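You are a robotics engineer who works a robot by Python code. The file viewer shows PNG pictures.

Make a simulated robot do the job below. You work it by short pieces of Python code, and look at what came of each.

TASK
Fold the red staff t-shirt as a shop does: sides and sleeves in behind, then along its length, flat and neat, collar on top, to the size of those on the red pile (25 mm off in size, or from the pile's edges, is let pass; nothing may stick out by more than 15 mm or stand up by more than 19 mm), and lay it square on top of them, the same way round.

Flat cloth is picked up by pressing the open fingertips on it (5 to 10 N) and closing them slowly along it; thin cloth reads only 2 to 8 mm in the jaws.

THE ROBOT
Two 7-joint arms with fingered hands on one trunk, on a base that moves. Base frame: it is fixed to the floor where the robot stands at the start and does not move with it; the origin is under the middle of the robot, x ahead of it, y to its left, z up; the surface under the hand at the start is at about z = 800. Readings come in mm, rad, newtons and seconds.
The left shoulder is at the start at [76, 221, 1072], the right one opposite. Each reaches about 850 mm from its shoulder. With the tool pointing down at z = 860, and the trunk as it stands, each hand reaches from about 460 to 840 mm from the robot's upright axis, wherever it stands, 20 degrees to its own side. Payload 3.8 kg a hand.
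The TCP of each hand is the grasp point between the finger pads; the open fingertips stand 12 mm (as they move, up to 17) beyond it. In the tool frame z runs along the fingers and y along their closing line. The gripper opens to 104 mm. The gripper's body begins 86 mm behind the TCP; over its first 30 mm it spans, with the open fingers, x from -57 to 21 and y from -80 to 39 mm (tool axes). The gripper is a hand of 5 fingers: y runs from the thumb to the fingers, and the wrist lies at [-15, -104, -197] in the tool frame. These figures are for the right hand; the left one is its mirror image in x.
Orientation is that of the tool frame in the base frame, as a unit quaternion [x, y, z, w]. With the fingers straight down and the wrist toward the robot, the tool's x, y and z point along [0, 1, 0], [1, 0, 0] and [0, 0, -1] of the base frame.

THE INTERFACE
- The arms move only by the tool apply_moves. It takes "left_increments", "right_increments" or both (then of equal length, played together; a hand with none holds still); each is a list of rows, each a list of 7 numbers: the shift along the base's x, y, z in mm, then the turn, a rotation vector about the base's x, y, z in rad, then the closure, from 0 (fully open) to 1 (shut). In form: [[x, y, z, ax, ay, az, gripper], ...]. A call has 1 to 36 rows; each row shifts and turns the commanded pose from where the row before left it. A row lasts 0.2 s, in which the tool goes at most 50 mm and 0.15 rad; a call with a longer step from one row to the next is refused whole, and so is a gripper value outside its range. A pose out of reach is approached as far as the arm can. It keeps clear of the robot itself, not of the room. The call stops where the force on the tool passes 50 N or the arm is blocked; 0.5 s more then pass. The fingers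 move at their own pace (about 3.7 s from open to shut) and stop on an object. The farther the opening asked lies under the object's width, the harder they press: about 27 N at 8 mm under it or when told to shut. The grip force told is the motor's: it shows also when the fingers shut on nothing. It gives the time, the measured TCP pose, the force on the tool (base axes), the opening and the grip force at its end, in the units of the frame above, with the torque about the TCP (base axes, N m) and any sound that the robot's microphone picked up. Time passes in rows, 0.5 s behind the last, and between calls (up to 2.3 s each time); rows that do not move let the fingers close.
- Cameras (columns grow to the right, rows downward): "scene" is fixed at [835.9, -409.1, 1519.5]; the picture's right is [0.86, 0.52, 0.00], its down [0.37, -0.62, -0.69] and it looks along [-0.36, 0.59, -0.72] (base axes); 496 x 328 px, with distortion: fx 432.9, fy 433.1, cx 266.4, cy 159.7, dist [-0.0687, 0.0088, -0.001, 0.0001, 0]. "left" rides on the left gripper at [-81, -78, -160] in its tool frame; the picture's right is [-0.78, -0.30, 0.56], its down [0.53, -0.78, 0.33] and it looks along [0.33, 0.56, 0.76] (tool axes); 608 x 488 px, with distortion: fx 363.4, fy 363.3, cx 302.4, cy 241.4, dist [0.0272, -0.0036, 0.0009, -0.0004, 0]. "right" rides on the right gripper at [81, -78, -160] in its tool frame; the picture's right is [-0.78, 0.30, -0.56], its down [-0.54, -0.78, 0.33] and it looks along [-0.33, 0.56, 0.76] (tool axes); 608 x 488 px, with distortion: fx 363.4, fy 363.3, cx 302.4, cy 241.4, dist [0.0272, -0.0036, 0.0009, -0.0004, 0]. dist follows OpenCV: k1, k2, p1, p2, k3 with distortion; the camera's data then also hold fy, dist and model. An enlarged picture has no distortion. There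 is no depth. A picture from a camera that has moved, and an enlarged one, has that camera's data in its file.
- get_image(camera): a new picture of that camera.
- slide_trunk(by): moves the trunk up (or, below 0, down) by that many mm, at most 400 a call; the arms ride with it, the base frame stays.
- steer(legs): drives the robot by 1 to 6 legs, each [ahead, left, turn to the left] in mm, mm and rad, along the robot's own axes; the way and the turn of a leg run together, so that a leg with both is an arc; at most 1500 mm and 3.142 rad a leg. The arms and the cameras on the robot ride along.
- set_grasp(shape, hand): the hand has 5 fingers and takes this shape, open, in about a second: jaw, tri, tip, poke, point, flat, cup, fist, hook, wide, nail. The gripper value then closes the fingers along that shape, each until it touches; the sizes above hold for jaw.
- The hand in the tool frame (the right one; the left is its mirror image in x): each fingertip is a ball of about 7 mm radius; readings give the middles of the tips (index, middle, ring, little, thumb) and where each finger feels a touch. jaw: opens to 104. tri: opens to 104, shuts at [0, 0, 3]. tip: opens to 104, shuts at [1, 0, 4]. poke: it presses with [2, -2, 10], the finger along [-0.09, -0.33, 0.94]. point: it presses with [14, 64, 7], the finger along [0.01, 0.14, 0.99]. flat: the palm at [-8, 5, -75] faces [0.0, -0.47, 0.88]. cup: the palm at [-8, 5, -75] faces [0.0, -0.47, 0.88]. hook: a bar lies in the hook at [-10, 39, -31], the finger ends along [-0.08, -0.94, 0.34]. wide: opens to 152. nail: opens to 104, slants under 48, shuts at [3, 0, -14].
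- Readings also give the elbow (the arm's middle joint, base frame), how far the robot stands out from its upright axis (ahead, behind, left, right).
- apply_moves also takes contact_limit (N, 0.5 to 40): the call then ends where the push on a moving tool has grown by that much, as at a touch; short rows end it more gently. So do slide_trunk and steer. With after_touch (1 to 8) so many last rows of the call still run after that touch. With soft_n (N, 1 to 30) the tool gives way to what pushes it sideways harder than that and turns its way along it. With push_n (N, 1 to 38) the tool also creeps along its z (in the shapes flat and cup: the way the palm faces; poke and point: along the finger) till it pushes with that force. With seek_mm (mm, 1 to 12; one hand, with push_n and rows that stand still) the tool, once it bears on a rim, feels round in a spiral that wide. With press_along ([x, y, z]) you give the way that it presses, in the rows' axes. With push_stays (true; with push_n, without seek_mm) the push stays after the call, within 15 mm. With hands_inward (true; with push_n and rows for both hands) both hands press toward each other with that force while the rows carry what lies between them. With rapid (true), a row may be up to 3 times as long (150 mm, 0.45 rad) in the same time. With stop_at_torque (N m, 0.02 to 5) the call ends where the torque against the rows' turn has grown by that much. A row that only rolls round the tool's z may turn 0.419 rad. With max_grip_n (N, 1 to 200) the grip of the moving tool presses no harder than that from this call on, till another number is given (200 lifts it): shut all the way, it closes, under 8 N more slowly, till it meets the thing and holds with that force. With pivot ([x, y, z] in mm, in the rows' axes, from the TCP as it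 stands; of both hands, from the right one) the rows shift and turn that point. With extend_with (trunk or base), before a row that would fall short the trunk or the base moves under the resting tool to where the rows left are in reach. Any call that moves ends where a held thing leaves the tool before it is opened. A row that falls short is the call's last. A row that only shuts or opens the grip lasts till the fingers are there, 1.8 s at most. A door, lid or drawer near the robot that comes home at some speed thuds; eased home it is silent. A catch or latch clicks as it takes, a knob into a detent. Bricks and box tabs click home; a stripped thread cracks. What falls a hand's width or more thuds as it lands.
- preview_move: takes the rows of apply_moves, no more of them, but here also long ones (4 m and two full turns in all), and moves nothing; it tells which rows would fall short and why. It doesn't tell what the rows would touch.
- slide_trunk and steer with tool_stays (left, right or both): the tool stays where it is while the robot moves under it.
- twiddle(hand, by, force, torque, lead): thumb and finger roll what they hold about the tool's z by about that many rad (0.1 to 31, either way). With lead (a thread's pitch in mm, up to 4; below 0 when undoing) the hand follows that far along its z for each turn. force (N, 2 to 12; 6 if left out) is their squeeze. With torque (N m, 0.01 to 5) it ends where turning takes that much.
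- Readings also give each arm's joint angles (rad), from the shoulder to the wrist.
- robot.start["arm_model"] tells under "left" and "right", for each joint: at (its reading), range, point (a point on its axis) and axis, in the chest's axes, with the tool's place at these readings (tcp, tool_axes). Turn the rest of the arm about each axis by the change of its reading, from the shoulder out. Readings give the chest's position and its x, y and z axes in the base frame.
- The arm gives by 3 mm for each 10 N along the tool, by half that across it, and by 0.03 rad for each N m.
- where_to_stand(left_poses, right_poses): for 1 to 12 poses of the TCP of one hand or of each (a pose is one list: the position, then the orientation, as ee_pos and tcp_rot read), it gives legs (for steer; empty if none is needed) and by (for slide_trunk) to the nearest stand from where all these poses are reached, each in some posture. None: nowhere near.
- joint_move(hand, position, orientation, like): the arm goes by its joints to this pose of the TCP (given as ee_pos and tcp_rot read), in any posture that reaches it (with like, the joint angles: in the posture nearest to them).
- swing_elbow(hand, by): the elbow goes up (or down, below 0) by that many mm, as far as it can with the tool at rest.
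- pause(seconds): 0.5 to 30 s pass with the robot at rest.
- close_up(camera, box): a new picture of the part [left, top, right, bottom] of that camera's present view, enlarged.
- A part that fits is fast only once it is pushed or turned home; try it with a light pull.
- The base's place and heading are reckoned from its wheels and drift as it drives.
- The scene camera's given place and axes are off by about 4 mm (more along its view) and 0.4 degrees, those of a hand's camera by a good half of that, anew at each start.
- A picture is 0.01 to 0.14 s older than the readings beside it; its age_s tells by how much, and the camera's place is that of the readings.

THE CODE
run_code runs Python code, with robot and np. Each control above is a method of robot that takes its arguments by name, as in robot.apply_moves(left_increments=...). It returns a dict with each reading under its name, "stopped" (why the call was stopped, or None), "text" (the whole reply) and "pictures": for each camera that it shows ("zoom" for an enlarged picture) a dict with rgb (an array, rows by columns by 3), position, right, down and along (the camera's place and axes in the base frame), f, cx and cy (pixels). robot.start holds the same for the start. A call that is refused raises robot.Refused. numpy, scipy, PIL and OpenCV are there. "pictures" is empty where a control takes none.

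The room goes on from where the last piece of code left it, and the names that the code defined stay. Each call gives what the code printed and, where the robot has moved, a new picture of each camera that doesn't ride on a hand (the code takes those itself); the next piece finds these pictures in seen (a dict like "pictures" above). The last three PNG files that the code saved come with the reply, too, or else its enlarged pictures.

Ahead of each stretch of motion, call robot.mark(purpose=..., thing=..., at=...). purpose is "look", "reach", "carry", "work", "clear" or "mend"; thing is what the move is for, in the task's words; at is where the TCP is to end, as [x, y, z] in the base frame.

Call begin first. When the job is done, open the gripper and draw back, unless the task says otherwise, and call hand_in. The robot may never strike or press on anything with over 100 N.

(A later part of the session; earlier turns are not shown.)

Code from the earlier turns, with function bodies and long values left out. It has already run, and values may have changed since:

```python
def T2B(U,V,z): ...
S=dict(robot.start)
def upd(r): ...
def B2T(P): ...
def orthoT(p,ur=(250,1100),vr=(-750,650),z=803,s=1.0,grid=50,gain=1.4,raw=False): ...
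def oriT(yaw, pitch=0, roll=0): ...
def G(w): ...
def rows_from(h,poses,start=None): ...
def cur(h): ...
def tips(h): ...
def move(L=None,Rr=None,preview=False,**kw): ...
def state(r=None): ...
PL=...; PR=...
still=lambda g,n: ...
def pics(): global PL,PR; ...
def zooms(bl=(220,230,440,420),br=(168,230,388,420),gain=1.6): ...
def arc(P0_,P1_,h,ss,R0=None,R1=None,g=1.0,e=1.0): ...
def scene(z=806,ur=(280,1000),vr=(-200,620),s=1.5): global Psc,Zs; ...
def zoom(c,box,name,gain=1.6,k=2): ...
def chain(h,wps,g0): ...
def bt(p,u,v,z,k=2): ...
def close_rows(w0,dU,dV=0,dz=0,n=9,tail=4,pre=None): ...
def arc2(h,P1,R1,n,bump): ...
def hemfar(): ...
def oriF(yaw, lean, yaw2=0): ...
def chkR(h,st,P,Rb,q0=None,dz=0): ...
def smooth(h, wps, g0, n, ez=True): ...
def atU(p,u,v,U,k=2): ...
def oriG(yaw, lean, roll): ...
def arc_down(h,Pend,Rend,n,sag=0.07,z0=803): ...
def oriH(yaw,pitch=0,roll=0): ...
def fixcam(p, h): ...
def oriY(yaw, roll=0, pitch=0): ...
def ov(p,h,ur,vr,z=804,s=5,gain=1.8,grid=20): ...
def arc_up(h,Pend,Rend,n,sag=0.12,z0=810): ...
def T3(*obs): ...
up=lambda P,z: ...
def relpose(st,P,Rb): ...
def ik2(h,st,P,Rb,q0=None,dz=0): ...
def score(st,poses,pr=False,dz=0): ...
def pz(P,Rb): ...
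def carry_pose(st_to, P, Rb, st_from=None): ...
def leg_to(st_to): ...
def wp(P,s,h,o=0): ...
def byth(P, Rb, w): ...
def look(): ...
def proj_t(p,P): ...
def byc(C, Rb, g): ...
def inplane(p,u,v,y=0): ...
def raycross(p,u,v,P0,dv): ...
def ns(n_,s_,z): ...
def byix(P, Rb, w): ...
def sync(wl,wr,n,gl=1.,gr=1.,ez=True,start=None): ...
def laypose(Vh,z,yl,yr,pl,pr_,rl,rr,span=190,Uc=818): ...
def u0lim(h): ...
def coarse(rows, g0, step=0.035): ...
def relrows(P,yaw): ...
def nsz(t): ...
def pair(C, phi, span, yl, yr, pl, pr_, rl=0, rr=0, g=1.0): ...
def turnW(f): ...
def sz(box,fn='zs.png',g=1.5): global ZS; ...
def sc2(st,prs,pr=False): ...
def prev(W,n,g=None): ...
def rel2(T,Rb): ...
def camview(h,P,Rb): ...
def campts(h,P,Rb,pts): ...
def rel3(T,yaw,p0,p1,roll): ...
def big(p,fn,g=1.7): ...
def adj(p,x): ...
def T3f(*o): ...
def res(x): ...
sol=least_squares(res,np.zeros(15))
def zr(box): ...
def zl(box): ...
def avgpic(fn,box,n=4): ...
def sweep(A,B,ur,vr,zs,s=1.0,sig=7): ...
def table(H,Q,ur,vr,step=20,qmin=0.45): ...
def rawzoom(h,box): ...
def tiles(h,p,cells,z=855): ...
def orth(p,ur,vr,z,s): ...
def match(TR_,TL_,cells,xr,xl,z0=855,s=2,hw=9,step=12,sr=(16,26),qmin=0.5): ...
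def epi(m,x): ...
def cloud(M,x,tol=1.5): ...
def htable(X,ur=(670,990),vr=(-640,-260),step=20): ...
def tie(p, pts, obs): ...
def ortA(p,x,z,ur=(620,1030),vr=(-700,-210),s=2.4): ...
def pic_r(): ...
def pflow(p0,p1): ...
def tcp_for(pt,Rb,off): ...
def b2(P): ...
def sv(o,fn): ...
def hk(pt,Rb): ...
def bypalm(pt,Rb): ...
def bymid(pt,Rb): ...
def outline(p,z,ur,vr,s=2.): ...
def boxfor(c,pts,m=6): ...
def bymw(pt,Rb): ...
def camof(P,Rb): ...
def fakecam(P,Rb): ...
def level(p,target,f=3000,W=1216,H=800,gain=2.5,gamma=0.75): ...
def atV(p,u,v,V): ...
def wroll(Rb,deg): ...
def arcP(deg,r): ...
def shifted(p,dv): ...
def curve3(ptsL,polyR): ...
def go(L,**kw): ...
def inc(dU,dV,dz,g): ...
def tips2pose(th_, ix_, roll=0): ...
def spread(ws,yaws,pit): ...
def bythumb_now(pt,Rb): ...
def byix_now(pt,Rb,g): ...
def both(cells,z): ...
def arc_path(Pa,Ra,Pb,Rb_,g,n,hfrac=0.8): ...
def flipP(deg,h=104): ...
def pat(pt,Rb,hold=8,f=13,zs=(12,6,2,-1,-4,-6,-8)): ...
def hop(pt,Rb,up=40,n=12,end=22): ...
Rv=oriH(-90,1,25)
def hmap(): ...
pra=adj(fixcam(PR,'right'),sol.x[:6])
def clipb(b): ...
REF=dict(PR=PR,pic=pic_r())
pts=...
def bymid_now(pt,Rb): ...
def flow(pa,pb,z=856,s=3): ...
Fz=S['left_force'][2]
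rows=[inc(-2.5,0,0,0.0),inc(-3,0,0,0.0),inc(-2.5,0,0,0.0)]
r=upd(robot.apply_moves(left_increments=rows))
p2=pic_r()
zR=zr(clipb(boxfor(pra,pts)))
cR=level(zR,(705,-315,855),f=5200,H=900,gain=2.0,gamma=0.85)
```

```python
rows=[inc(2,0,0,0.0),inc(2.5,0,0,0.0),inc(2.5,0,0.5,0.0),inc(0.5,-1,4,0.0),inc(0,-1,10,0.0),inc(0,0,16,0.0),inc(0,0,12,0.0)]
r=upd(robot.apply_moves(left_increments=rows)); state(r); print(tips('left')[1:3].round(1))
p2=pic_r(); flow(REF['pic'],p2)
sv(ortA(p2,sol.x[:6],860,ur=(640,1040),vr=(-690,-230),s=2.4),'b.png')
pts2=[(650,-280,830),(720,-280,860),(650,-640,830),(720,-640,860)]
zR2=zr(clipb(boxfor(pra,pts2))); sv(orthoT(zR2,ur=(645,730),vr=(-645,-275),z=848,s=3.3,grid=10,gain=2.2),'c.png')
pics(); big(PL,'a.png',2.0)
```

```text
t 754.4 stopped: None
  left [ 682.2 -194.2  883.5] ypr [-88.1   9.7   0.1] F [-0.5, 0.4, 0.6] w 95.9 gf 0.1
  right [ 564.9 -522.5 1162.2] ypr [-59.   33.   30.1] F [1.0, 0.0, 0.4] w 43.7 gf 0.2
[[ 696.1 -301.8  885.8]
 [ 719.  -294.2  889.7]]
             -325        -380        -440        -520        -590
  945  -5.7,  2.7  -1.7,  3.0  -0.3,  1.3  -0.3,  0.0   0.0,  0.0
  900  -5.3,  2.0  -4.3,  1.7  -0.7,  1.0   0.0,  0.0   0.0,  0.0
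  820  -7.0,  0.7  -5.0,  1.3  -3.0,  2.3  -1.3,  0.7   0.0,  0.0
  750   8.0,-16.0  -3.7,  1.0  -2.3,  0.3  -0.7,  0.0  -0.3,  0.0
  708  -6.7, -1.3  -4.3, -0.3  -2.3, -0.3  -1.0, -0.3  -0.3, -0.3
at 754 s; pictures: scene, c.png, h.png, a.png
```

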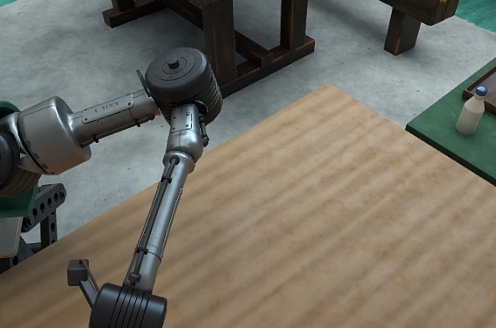

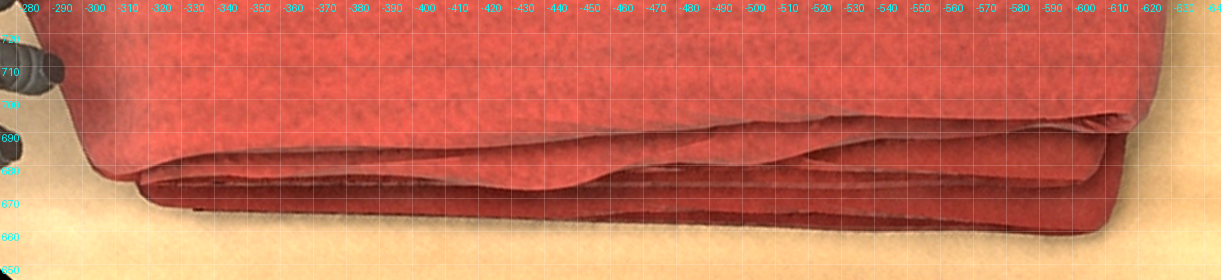

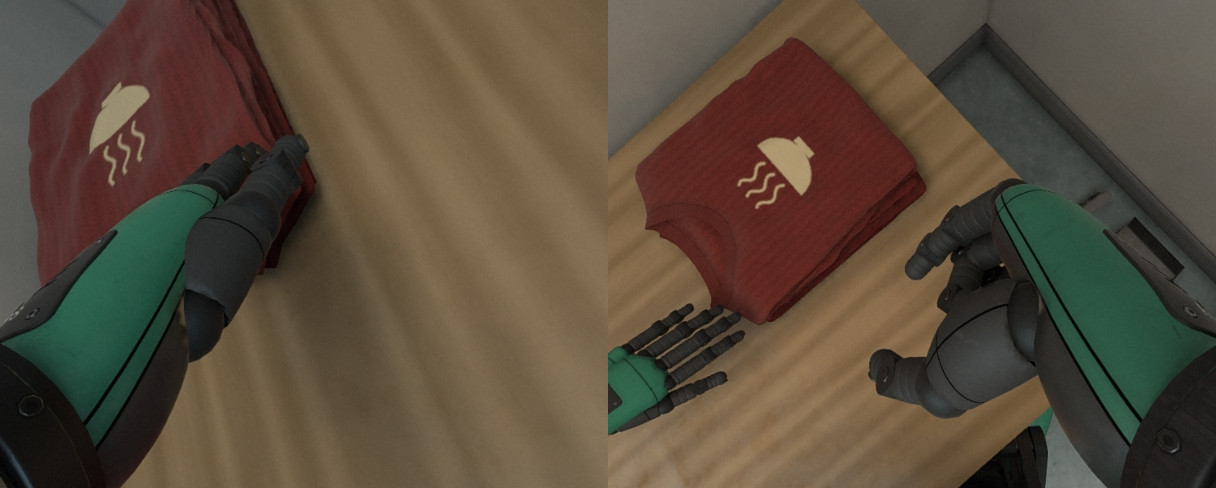

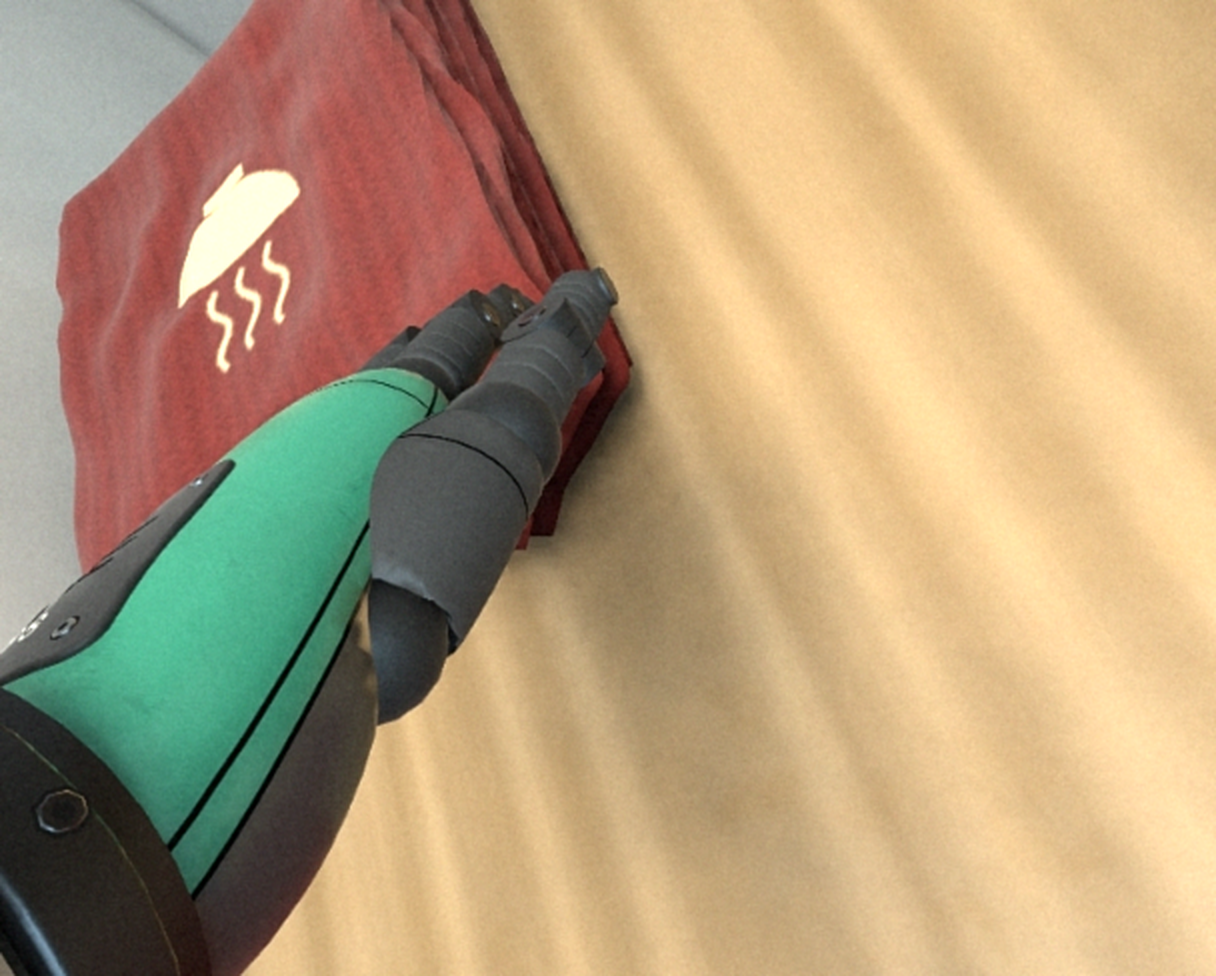

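```python
Rb1=oriH(-22,-14,0)
P0,R0=cur('left'); mo=R0.inv().apply(T2B(*(tips('left')[1]-P0)))
robot.mark(purpose='mend',thing='red staff t-shirt: tuck in the bulge of the near edge',at=b2(bymid_now((652,-441,845),Rb1)[0]))
w=[bymid_now((662,-370,892),oriH(-55,-12,0)),bymid_now((648,-430,868),oriH(-26,-14,0)),bymid_now((652,-441,845),Rb1)]
L=smooth('left',w,0.0,16)
t=move(L+[bymid_now((672,-441,845),Rb1)],preview=True); print(t[:300])
if t.startswith('every'):
    r=go(L); print(tips('left').round(1))
    pts3=[(630,-380,830),(720,-380,860),(630,-500,830),(720,-500,860)]
    zR=zr(clipb(boxfor(pra,pts3))); cR=level(zR,(672,-437,848),f=5200,H=900,gain=2.2,gamma=0.8); sv(cR['rgb'],'b.png')
    print('pred mid tip',proj_t(cR,tips('left')[1]))
    pics(); big(PL,'a.png',2.2)
```

```text
left hand would fall short: row 7, 8, 9, 10, 11 (row 7: joint 4 at its end (1 is at the shoulder); short by 11.0 mm and 0.052 rad; another posture of the arm reaches the last pose; with extend_with the robot looks for a place from which the rows are in reach)
left fingertips at the last pose, as now
at 754 s; pictures: scene
```

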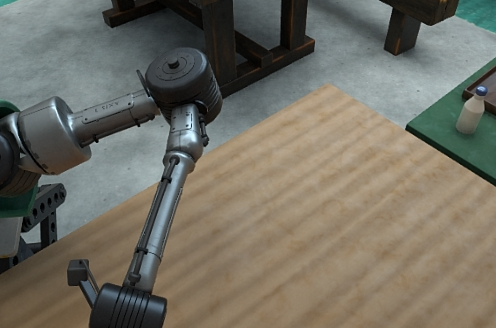

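```python
P0,R0=cur('left'); offs=np.array([R0.inv().apply(T2B(*(t_-P0))) for t_ in tips('left')])
def byring(pt,Rb): return (np.array(pt,float)-B2T(Rb.apply(offs[2])),Rb,0.0)
for rl in (8,-8):
    Rb1=oriH(-88,-30,rl); P_=byring((671,-436,844),Rb1)[0]; print(rl,np.array([P_+B2T(Rb1.apply(o)) for o in offs]).round(0).tolist())
```

```text
8 [[626.0, -433.0, 841.0], [649.0, -440.0, 835.0], [671.0, -436.0, 844.0], [690.0, -425.0, 871.0], [594.0, -409.0, 876.0]]
-8 [[627.0, -440.0, 852.0], [648.0, -443.0, 841.0], [671.0, -436.0, 844.0], [694.0, -422.0, 865.0], [601.0, -419.0, 894.0]]
at 754 s; pictures: none, as the robot has not moved
```

```python
Rb1=oriH(-88,-30,8)
robot.mark(purpose='mend',thing='red staff t-shirt: tuck in the bulge of the near edge',at=b2(byring((652,-434,845),Rb1)[0]))
w=[byring((672,-375,898),oriH(-88,-20,4)),byring((651,-428,868),Rb1),byring((652,-434,845),Rb1)]
L=smooth('left',w,0.0,13)
t=move(L+[byring((672,-434,845),Rb1)],preview=True); print(t[:300])
if t.startswith('every'):
    r=go(L); print(tips('left').round(1))
    pts3=[(630,-380,830),(720,-380,860),(630,-500,830),(720,-500,860)]
    zR=zr(clipb(boxfor(pra,pts3))); cR=level(zR,(672,-437,848),f=5200,H=900,gain=2.2,gamma=0.8); sv(cR['rgb'],'b.png')
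    print('pred ring tip',proj_t(cR,tips('left')[2]))
```

```text
every row is in reach
t 757.5 stopped: None
  left [ 618.4 -335.5  869.6] ypr [-88.   30.5   8. ] F [-0.1, 0.4, 0.7] w 95.9 gf 0.1
  right [ 565.  -522.5 1162.1] ypr [-59.   33.   30.1] F [1.3, 0.0, 0.2] w 43.7 gf 0.0
 tips [[607.0, -430.7, 840.5], [575.0, -406.8, 875.9]] elbow [606. -32. 994.] q [1.176, 1.066, -0.824, 2.253, 1.325, -1.784, 0.017]
[[ 607.  -430.7  840.5]
 [ 628.8 -437.5  834.2]
 [ 651.7 -433.5  843.3]
 [ 671.2 -422.5  870.2]
 [ 575.  -406.8  875.9]]
pred ring tip [433. 559.]
at 757 s; pictures: scene, b.png
```

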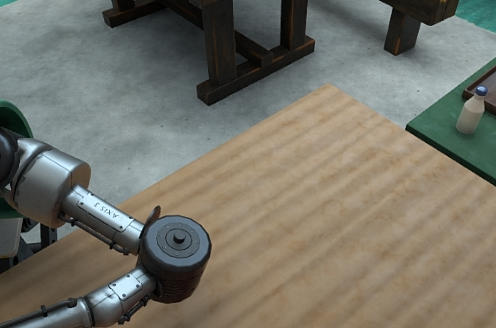

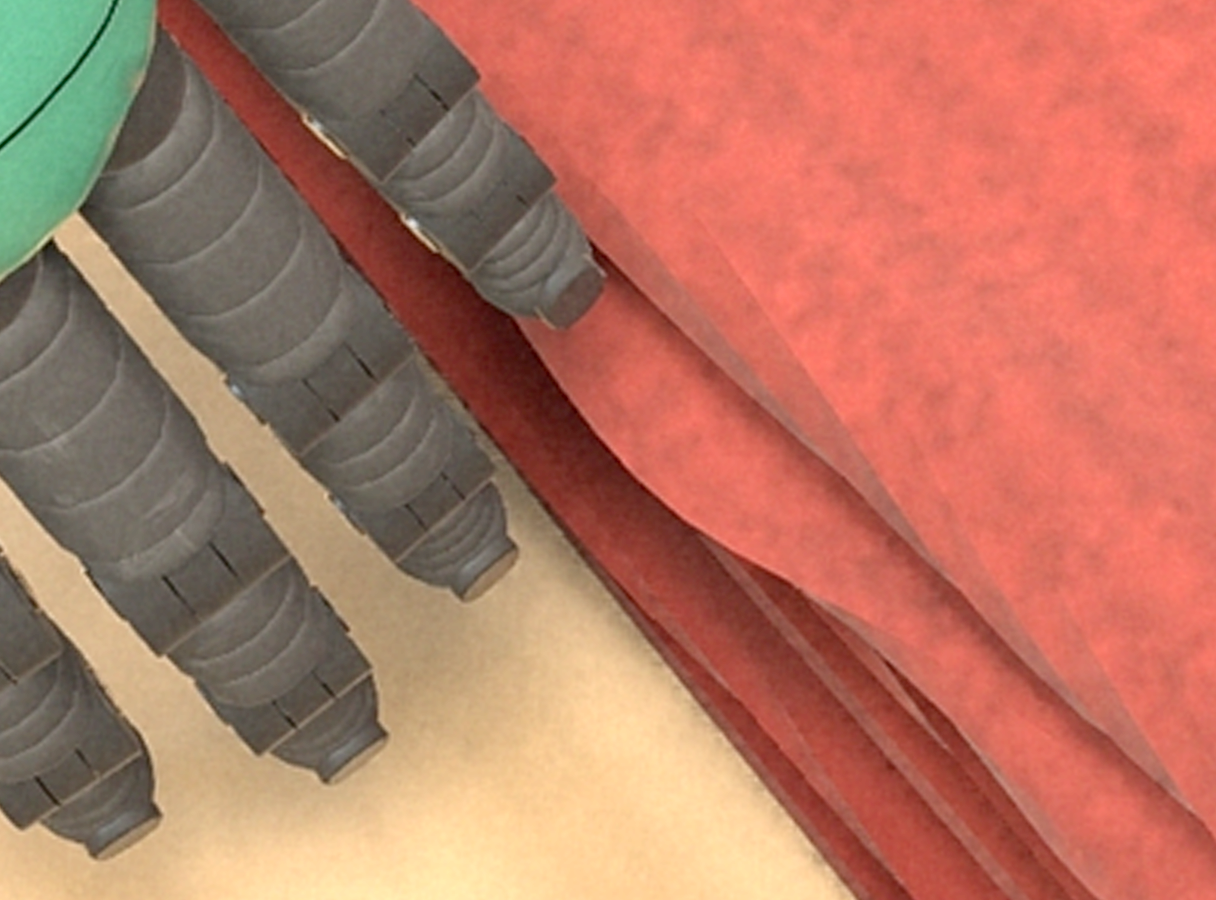

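```python
robot.mark(purpose='work',thing='red staff t-shirt: tuck in the bulge of the near edge',at=b2(cur('left')[0]+[17,0,1]))
rows=[inc(3,0,0.7,0.0),inc(4,0,0.3,0.0),inc(4,0,0,0.0),inc(3.5,0,0,0.0),inc(2.5,0,0,0.0)]
r=upd(robot.apply_moves(left_increments=rows)); state(r); print(tips('left')[2].round(1))
zR=zr(clipb(boxfor(pra,pts3))); cR=level(zR,(672,-437,848),f=5200,H=900,gain=2.2,gamma=0.8); sv(cR['rgb'],'b.png')
zR2=zr(clipb(boxfor(pra,pts2))); sv(orthoT(zR2,ur=(645,730),vr=(-645,-275),z=848,s=3.3,grid=10,gain=2.2),'c.png')
pics(); big(PL,'a.png',2.2)
```

```text
t 758.7 stopped: None
  left [ 635.5 -335.6  871.3] ypr [-88.   30.4   8.2] F [-0.1, 0.6, 0.8] w 95.9 gf 0.1
  right [ 565.  -522.6 1162.1] ypr [-59.   33.   30.1] F [1.3, -0.2, 0.2] w 43.7 gf 0.1
[ 668.8 -433.6  845.2]
at 759 s; pictures: scene, c.png, h.png, a.png
```

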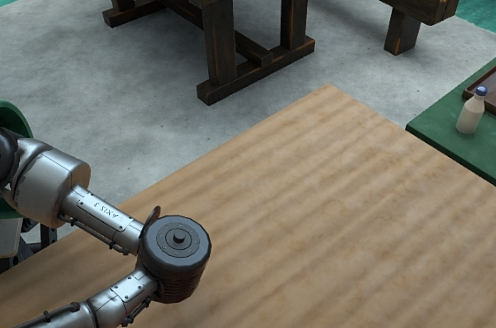

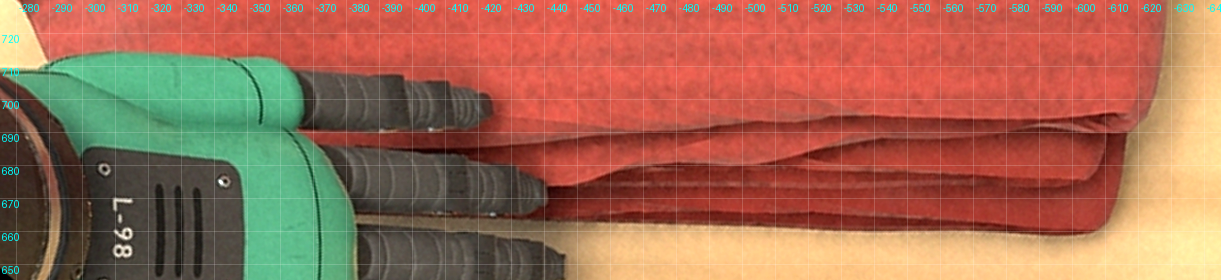

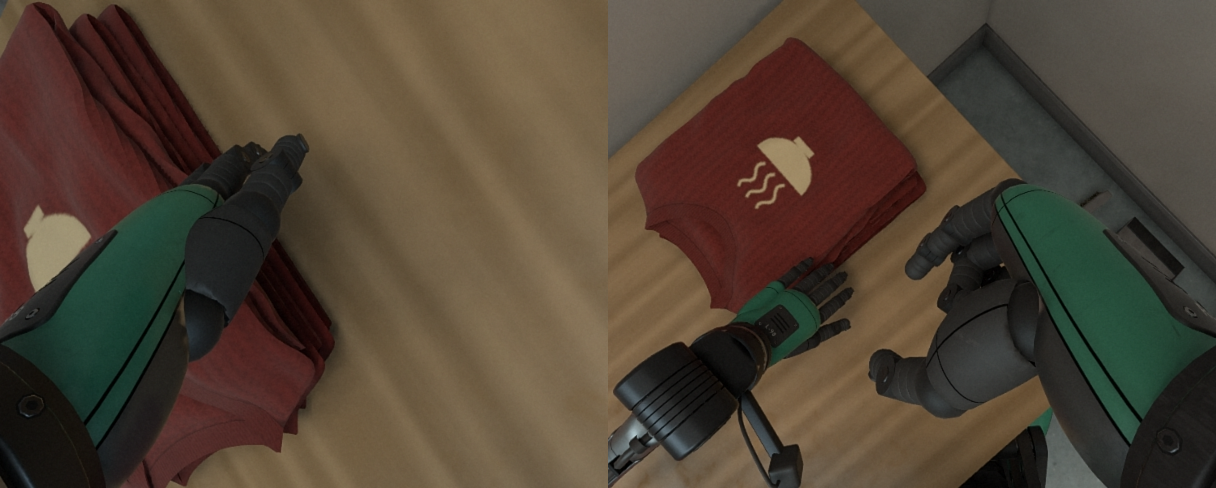

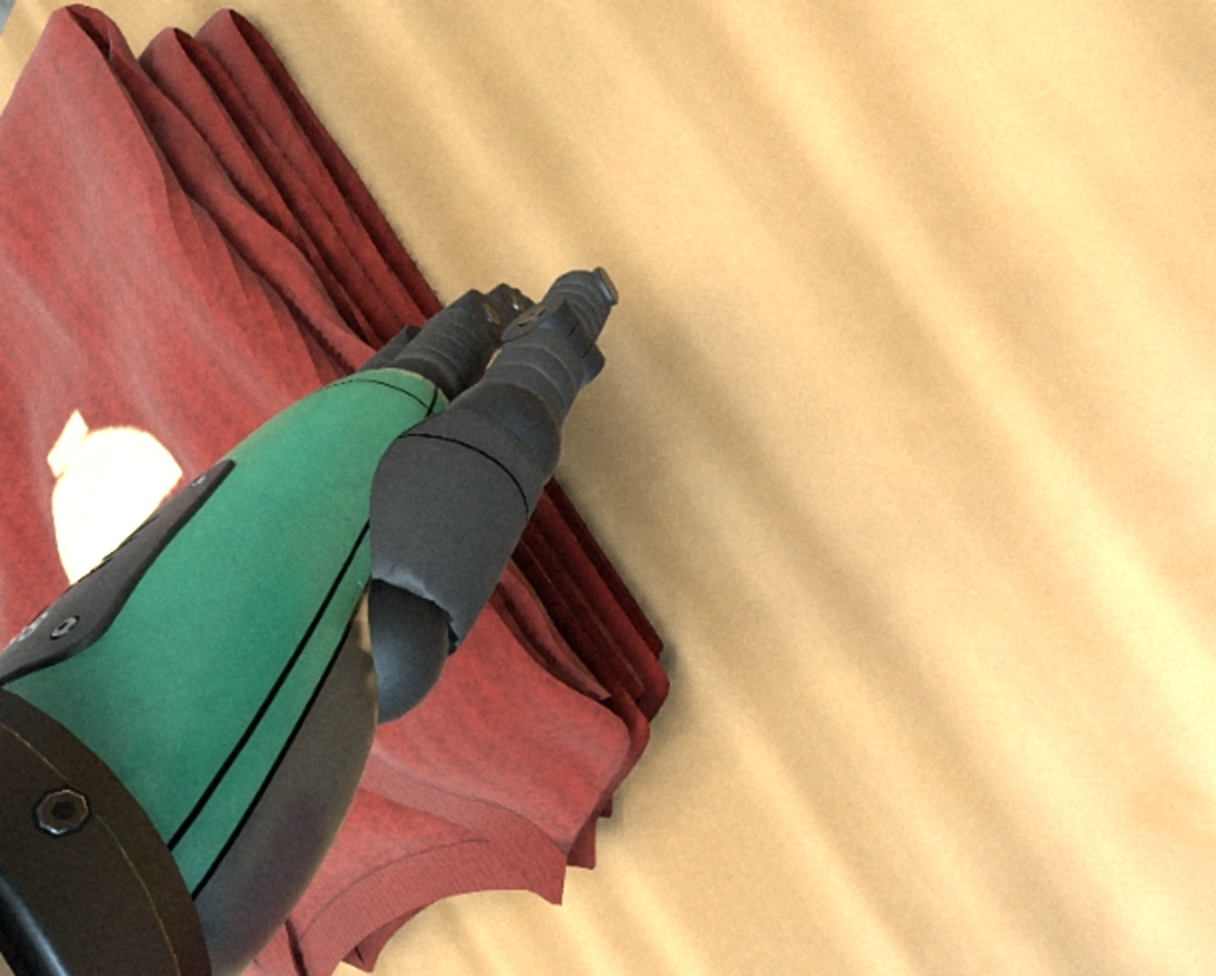

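```python
pts4=[(650,-405,840),(700,-405,850),(650,-470,840),(700,-470,850)]
zR=zr(clipb(boxfor(pra,pts4))); cR=level(zR,(675,-438,844),f=9000,H=900,gain=2.6,gamma=0.75); sv(cR['rgb'],'b.png')
print('pred',proj_t(cR,tips('left')[2]+[3.3,0,0]))
# height of the bulge from the two earlier views
print(B2T(zR['position']))
```

```text
pred [523. 420.]
[ 574.55236031 -555.88279052 1353.86092414]
at 759 s; pictures: b.png
```

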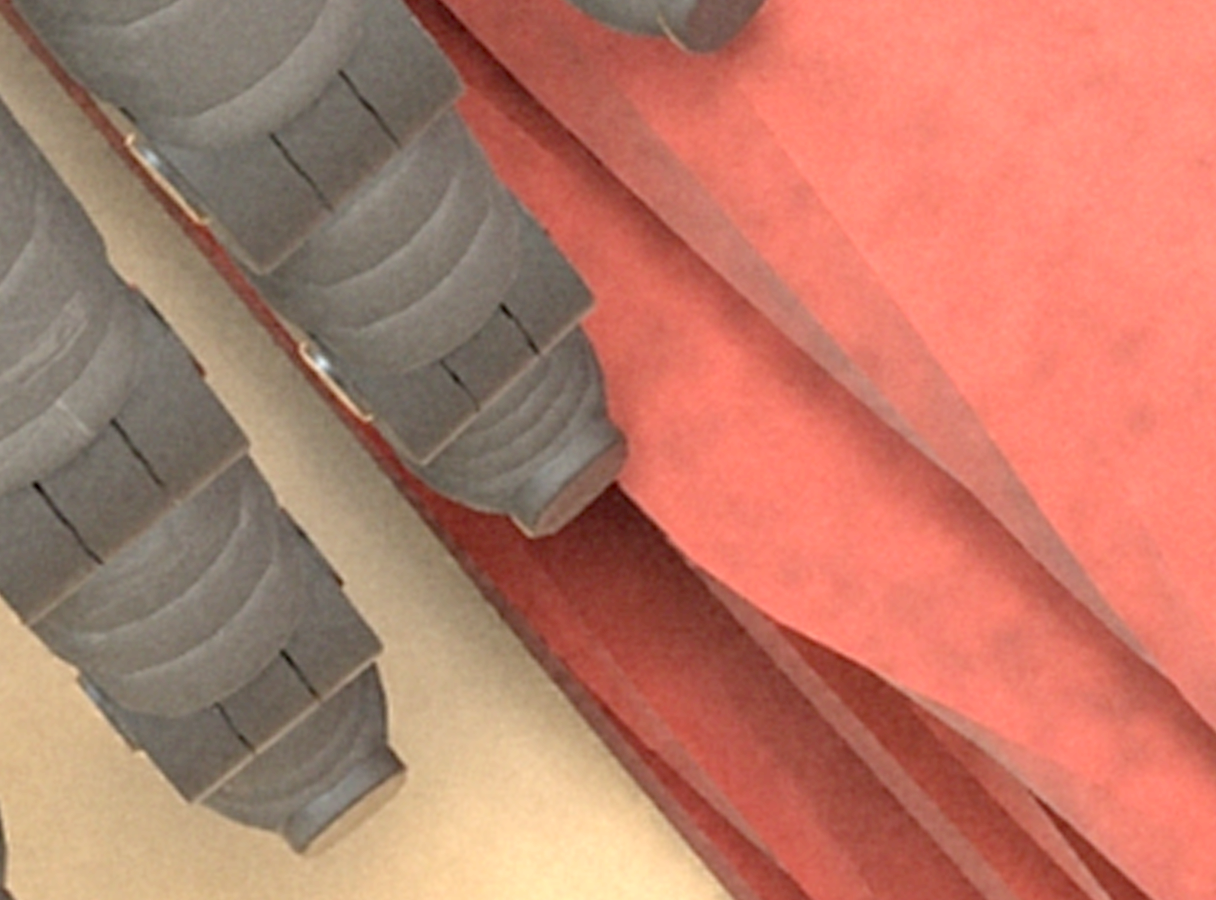

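```python
Rb2=oriH(-88,-31,13)
L=[byring(p_,R_) for p_,R_ in [((663,-434,846),oriH(-88,-30.5,10)),((657.5,-434,842),Rb2),((657,-434,837),Rb2),((660,-434,836),Rb2),((663.5,-434,836.5),Rb2),((666,-434,837.5),Rb2),((667.5,-434,839.5),Rb2)]]
r=go(L); print(tips('left').round(1))
zR=zr(clipb(boxfor(pra,pts4))); cR=level(zR,(675,-438,844),f=9000,H=900,gain=2.6,gamma=0.75); sv(cR['rgb'],'b.png')
zR2=zr(clipb(boxfor(pra,pts2))); sv(orthoT(zR2,ur=(645,730),vr=(-645,-275),z=848,s=3.3,grid=10,gain=2.2),'c.png')
```

```text
t 760.5 stopped: None
  left [ 636.7 -334.8  864.5] ypr [-88.3  30.9  12.4] F [-0.1, 0.2, 1.1] w 95.9 gf 0.1
  right [ 565.  -522.5 1162.1] ypr [-59.   33.   30.1] F [1.3, -0.1, 0.0] w 43.7 gf 0.0
 tips [[623.0, -429.2, 833.8], [589.8, -404.2, 867.2]] elbow [606. -30. 994.] q [1.173, 1.075, -0.843, 2.246, 1.251, -1.766, -0.054]
[[ 623.  -429.2  833.8]
 [ 644.9 -436.9  828.8]
 [ 667.3 -434.   839.4]
 [ 685.4 -424.1  867.6]
 [ 589.8 -404.2  867.2]]
at 761 s; pictures: scene, b.png, c.png
```

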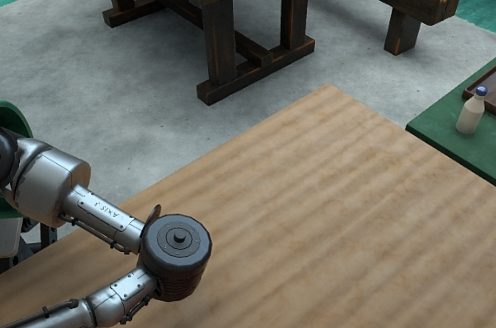

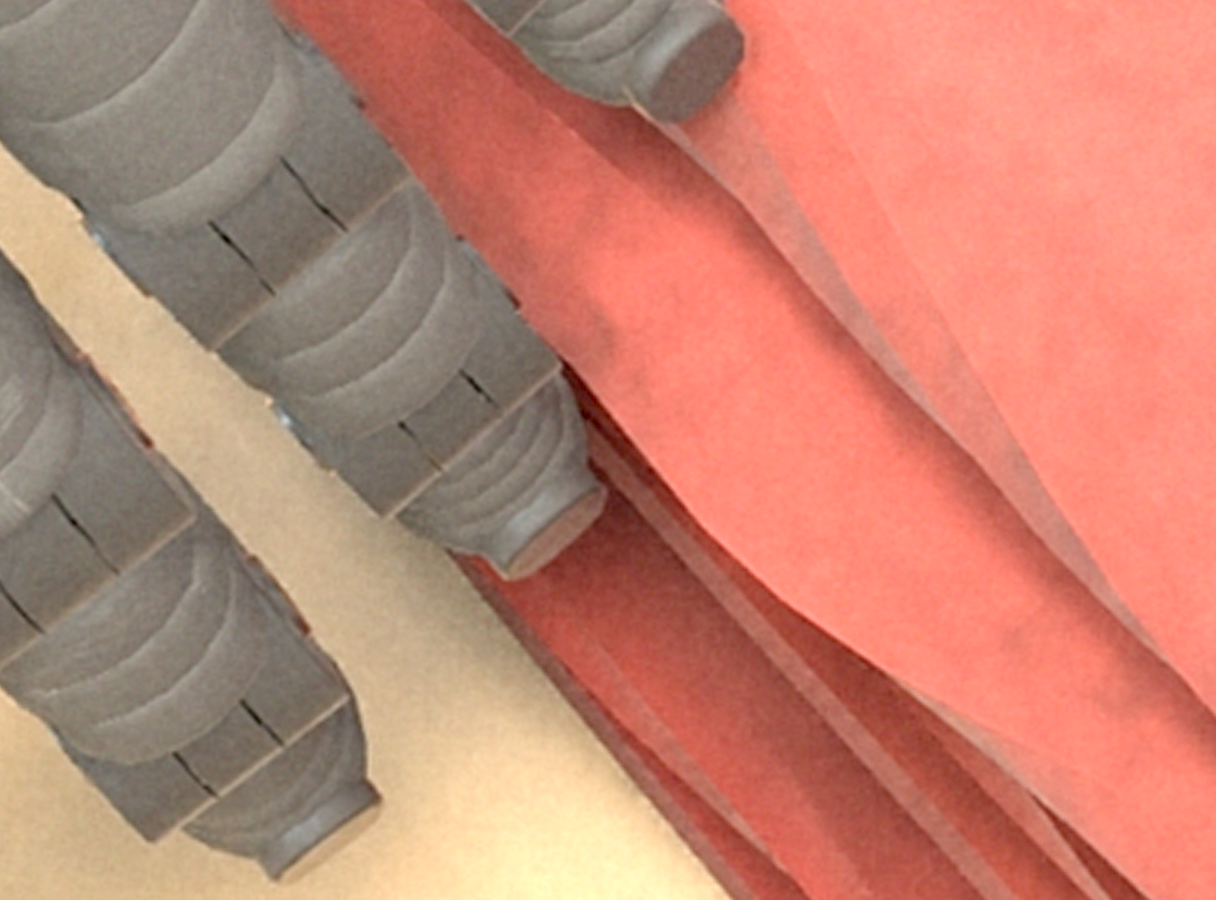

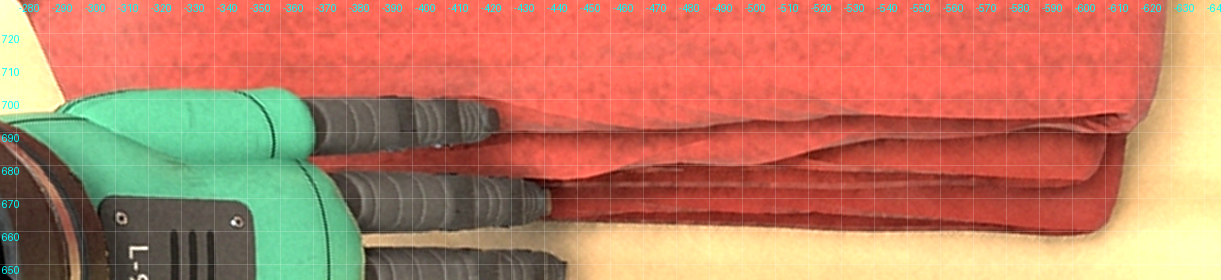

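```python
robot.mark(purpose='clear',thing='red staff t-shirt',at=b2((700,-310,985)))
P0,R0=cur('left')
L=smooth('left',[(P0+[-12,0,6],R0,0.0),(P0+[-8,3,50],R0,0.0),((700,-310,985),oriH(-75,-22,0),0.0)],0.0,12)
r=go(L)
p2=pic_r(); flow(REF['pic'],p2)
zR2=zr(clipb(boxfor(pra,pts2))); sv(orthoT(zR2,ur=(645,730),vr=(-645,-275),z=848,s=3.3,grid=10,gain=2.2),'c.png')
if r:
    r=upd(robot.set_grasp(shape='tip',hand='left'))
    robot.mark(purpose='look',thing='red staff t-shirt: far edge',at=b2((935,-345,975)))
    L=smooth('left',[((830,-325,990),oriH(-45,-22,-10),G(60)),((935,-345,975),oriH(-20,-22,-20),G(30))],0.0,16)
    r=go(L)
    if r:
        pics(); big(PL,'a.png',2.0); pl=fixcam(PL,'left'); print('cam',B2T(pl['position']))
        sv(orthoT(pl,ur=(820,1020),vr=(-660,-260),z=860,s=3,grid=10,gain=2.2),'b.png')
```

```text
t 763.3 stopped: None
  left [ 700.4 -310.   984.9] ypr [-75.   21.7   0.2] F [-0.4, 0.3, 0.5] w 95.9 gf 0.1
  right [ 565.2 -522.5 1162. ] ypr [-59.   33.   30.1] F [1.4, -0.2, -0.1] w 43.7 gf 0.1
 tips [[714.8, -408.4, 972.4], [679.9, -388.1, 1007.2]] elbow [ 607.  -12. 1049.] q [1.475, 1.178, -0.777, 1.925, 1.616, -1.803, 0.007]
             -325        -380        -440        -520        -590
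  945  -5.3,  2.7  -1.7,  3.0  -0.3,  1.3  -0.3,  0.0   0.0,  0.0
  900  -5.0,  2.3  -4.3,  1.7  -0.7,  1.0   0.0,  0.0   0.0,  0.0
  820       .      -5.0,  1.3  -3.0,  2.0  -1.3,  0.7   0.0,  0.0
  750       .      -3.7,  0.7  -2.3,  0.3  -0.7,  0.0   0.0, -0.3
  708  -6.7, -1.3  -4.0,  0.0  -2.0, -0.3  -1.0, -0.3  -0.3, -0.3
t 768.0 stopped: None
  left [ 935.  -344.8  974.2] ypr [-20.   22.3 -20.1] F [-0.6, 0.8, 0.5] w 29.3 gf 0.1
  right [ 565.1 -522.5 1162.1] ypr [-59.   33.   30.1] F [1.5, -0.1, -0.2] w 43.7 gf 0.1
 tips [[948.7, -352.6, 965.6], [916.5, -339.7, 980.3]] elbow [ 643. -147. 1077.] q [1.745, 0.702, -0.833, 0.67, 1.213, -1.632, 0.323]
cam [ 923.74505125 -363.07682423 1167.9       ]
at 768 s; pictures: scene, h.png, a.png, b.png
```

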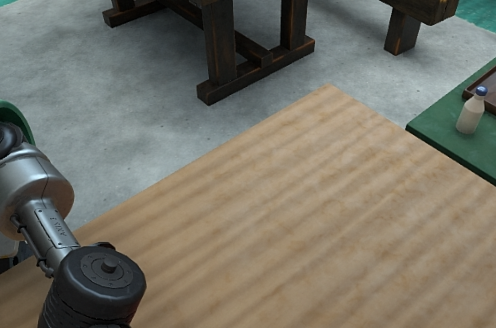

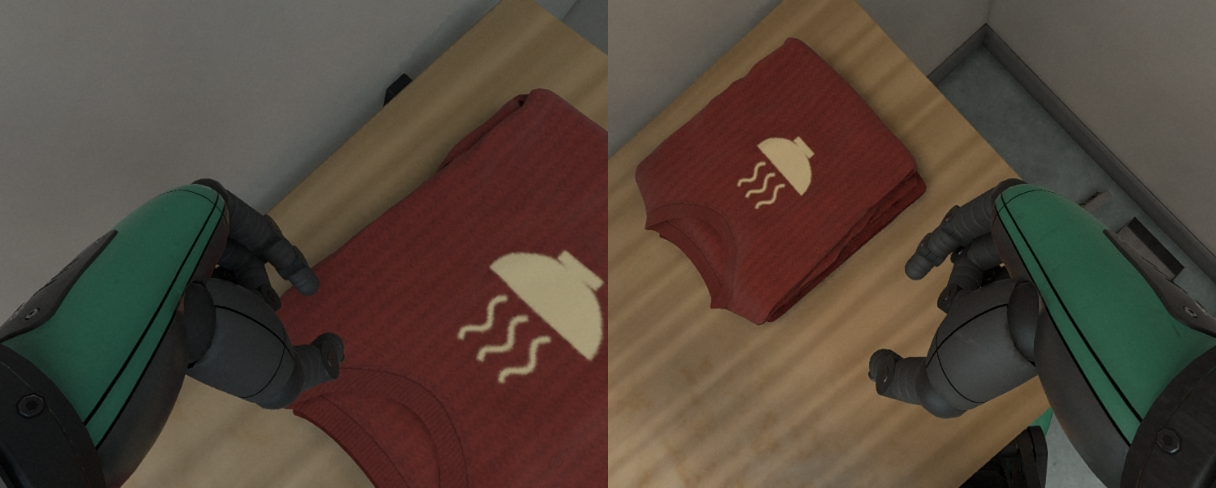

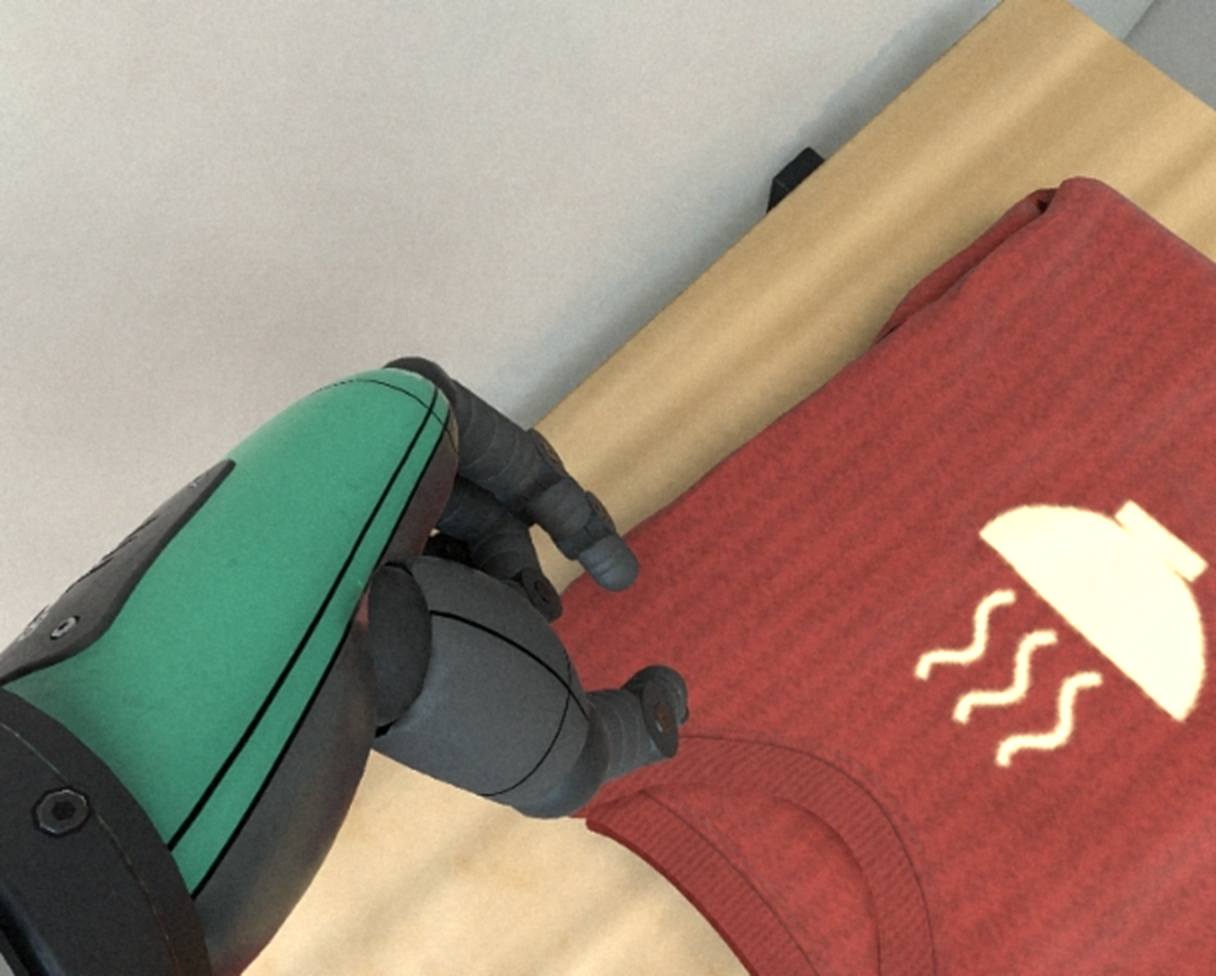

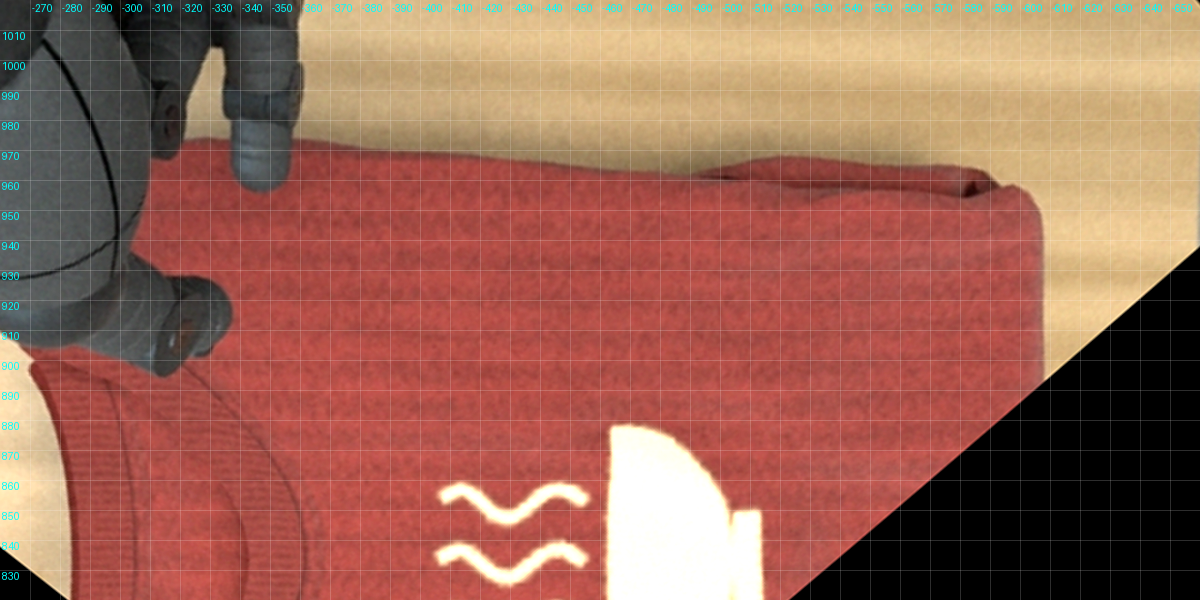

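```python
robot.mark(purpose='clear',thing='red staff t-shirt',at=b2((715,-205,1176)))
L=smooth('left',[((840,-290,1060),oriH(-52,-12,0),G(70)),((715,-205,1176),Rv,0.0)],G(30),18)
t=move(L,preview=True); print(t[:300])
if t.startswith('every'):
    rr=[[0,0,0,0,0,0,G(min(104,44+5.6*(i+1)))] for i in range(len(L))]
    r=upd(robot.apply_moves(left_increments=rows_from('left',L),right_increments=rr)); state(r)
    pics(); big(PL,'a.png',1.9)
    p=pic_r(); sv(ortA(p,sol.x[:6],860,ur=(640,1040),vr=(-690,-230),s=2.4),'b.png')
    X4,M4=hmap()
    pla=adj(fixcam(PL,'left'),sol.x[6:12]); pra=adj(fixcam(PR,'right'),sol.x[:6])
    zL2=zl(clipb(boxfor(pla,pts2))); zR2=zr(clipb(boxfor(pra,pts2)))
    a=np.array(orthoT(zL2,ur=(645,730),vr=(-645,-275),z=848,s=3.3,grid=10,gain=2.4)); b_=np.array(orthoT(zR2,ur=(645,730),vr=(-645,-275),z=848,s=3.3,grid=10,gain=2.2))
    sv(np.vstack([a,b_]),'c.png')
```

```text
every row is in reach
t 772.3 stopped: None
  left [ 714.6 -205.4 1176.5] ypr [-90.   -1.1  25.1] F [-0.2, 0.1, 0.9] w 100.4 gf 0.1
  right [ 565.2 -522.7 1162. ] ypr [-59.   33.   30.1] F [1.1, -0.4, -0.3] w 98.6 gf 0.1
epi [0.03 0.3  0.64 0.95 1.24]
2044 1851
     -270 -290 -310 -330 -350 -370 -390 -410 -430 -450 -470 -490 -510 -530 -550 -570 -590 -610 -630
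 980    .    .    .    .    .    .    .    .    .    .    .    .    .    .    .    .    .    .    .
 960    .    .  851  863  867  867  867  866  866    .    .    .    .    .    .  850    .    .    .
 940    .    .  851  865  866  867  866  866  868  870  869  872  873  873  872  871  870  863    .
 920    .  849  851  862  865  866  865  865  866  867  868  867  862  862  863  861  860  862    .
 900    .  846  850  856  863  866  866  865  865  864  863  865  863  861  860  857  858  860    .
 880    .  841  848  854  858  863  865  866  866  865  861  860  864  862  859  857  858  860    .
 860    .  841  841  850  855  856  856  857  860  859  858    .  854  854  859  858  859  860    .
 840    .  841  841  849  852  853  854  855    .    .    .    .    .  853  851  851  854  856    .
 820    .  841  841  849  852  853  855  856    .    .    .    .    .  854  850  849  852  857  844
 800    .  841  841  848  851  854  858  856    .  854  854    .    .  854  851  852  858  860    .
 780    .  840  842  849  851  860  862  859  855  855  855  854  854  854  857  858  862  862    .
 760    .  839  840  853  859  862  863  861  861  861  861  861  857  856  857  857  861  862    .
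 740    .  843  846  860  860  859  858  858  859  858  861  862  862  860  859  858  859  859  833
 720    .  844  847  861  861  858  855  855  855  856  860  862  864  865  864  862  860  859  848
 700    .  844  851  859  862  860  858  860  860  862  863  867  868  868  866  863  860  859    .
 680    .    .  853  859  861  861  859  859  861  858  856  845  839  843  855  847  836    .    .
median 859.6 pct [841.8 854.9 863.  868.  872.2]
at 772 s; pictures: scene, a.png, b.png, c.png
```

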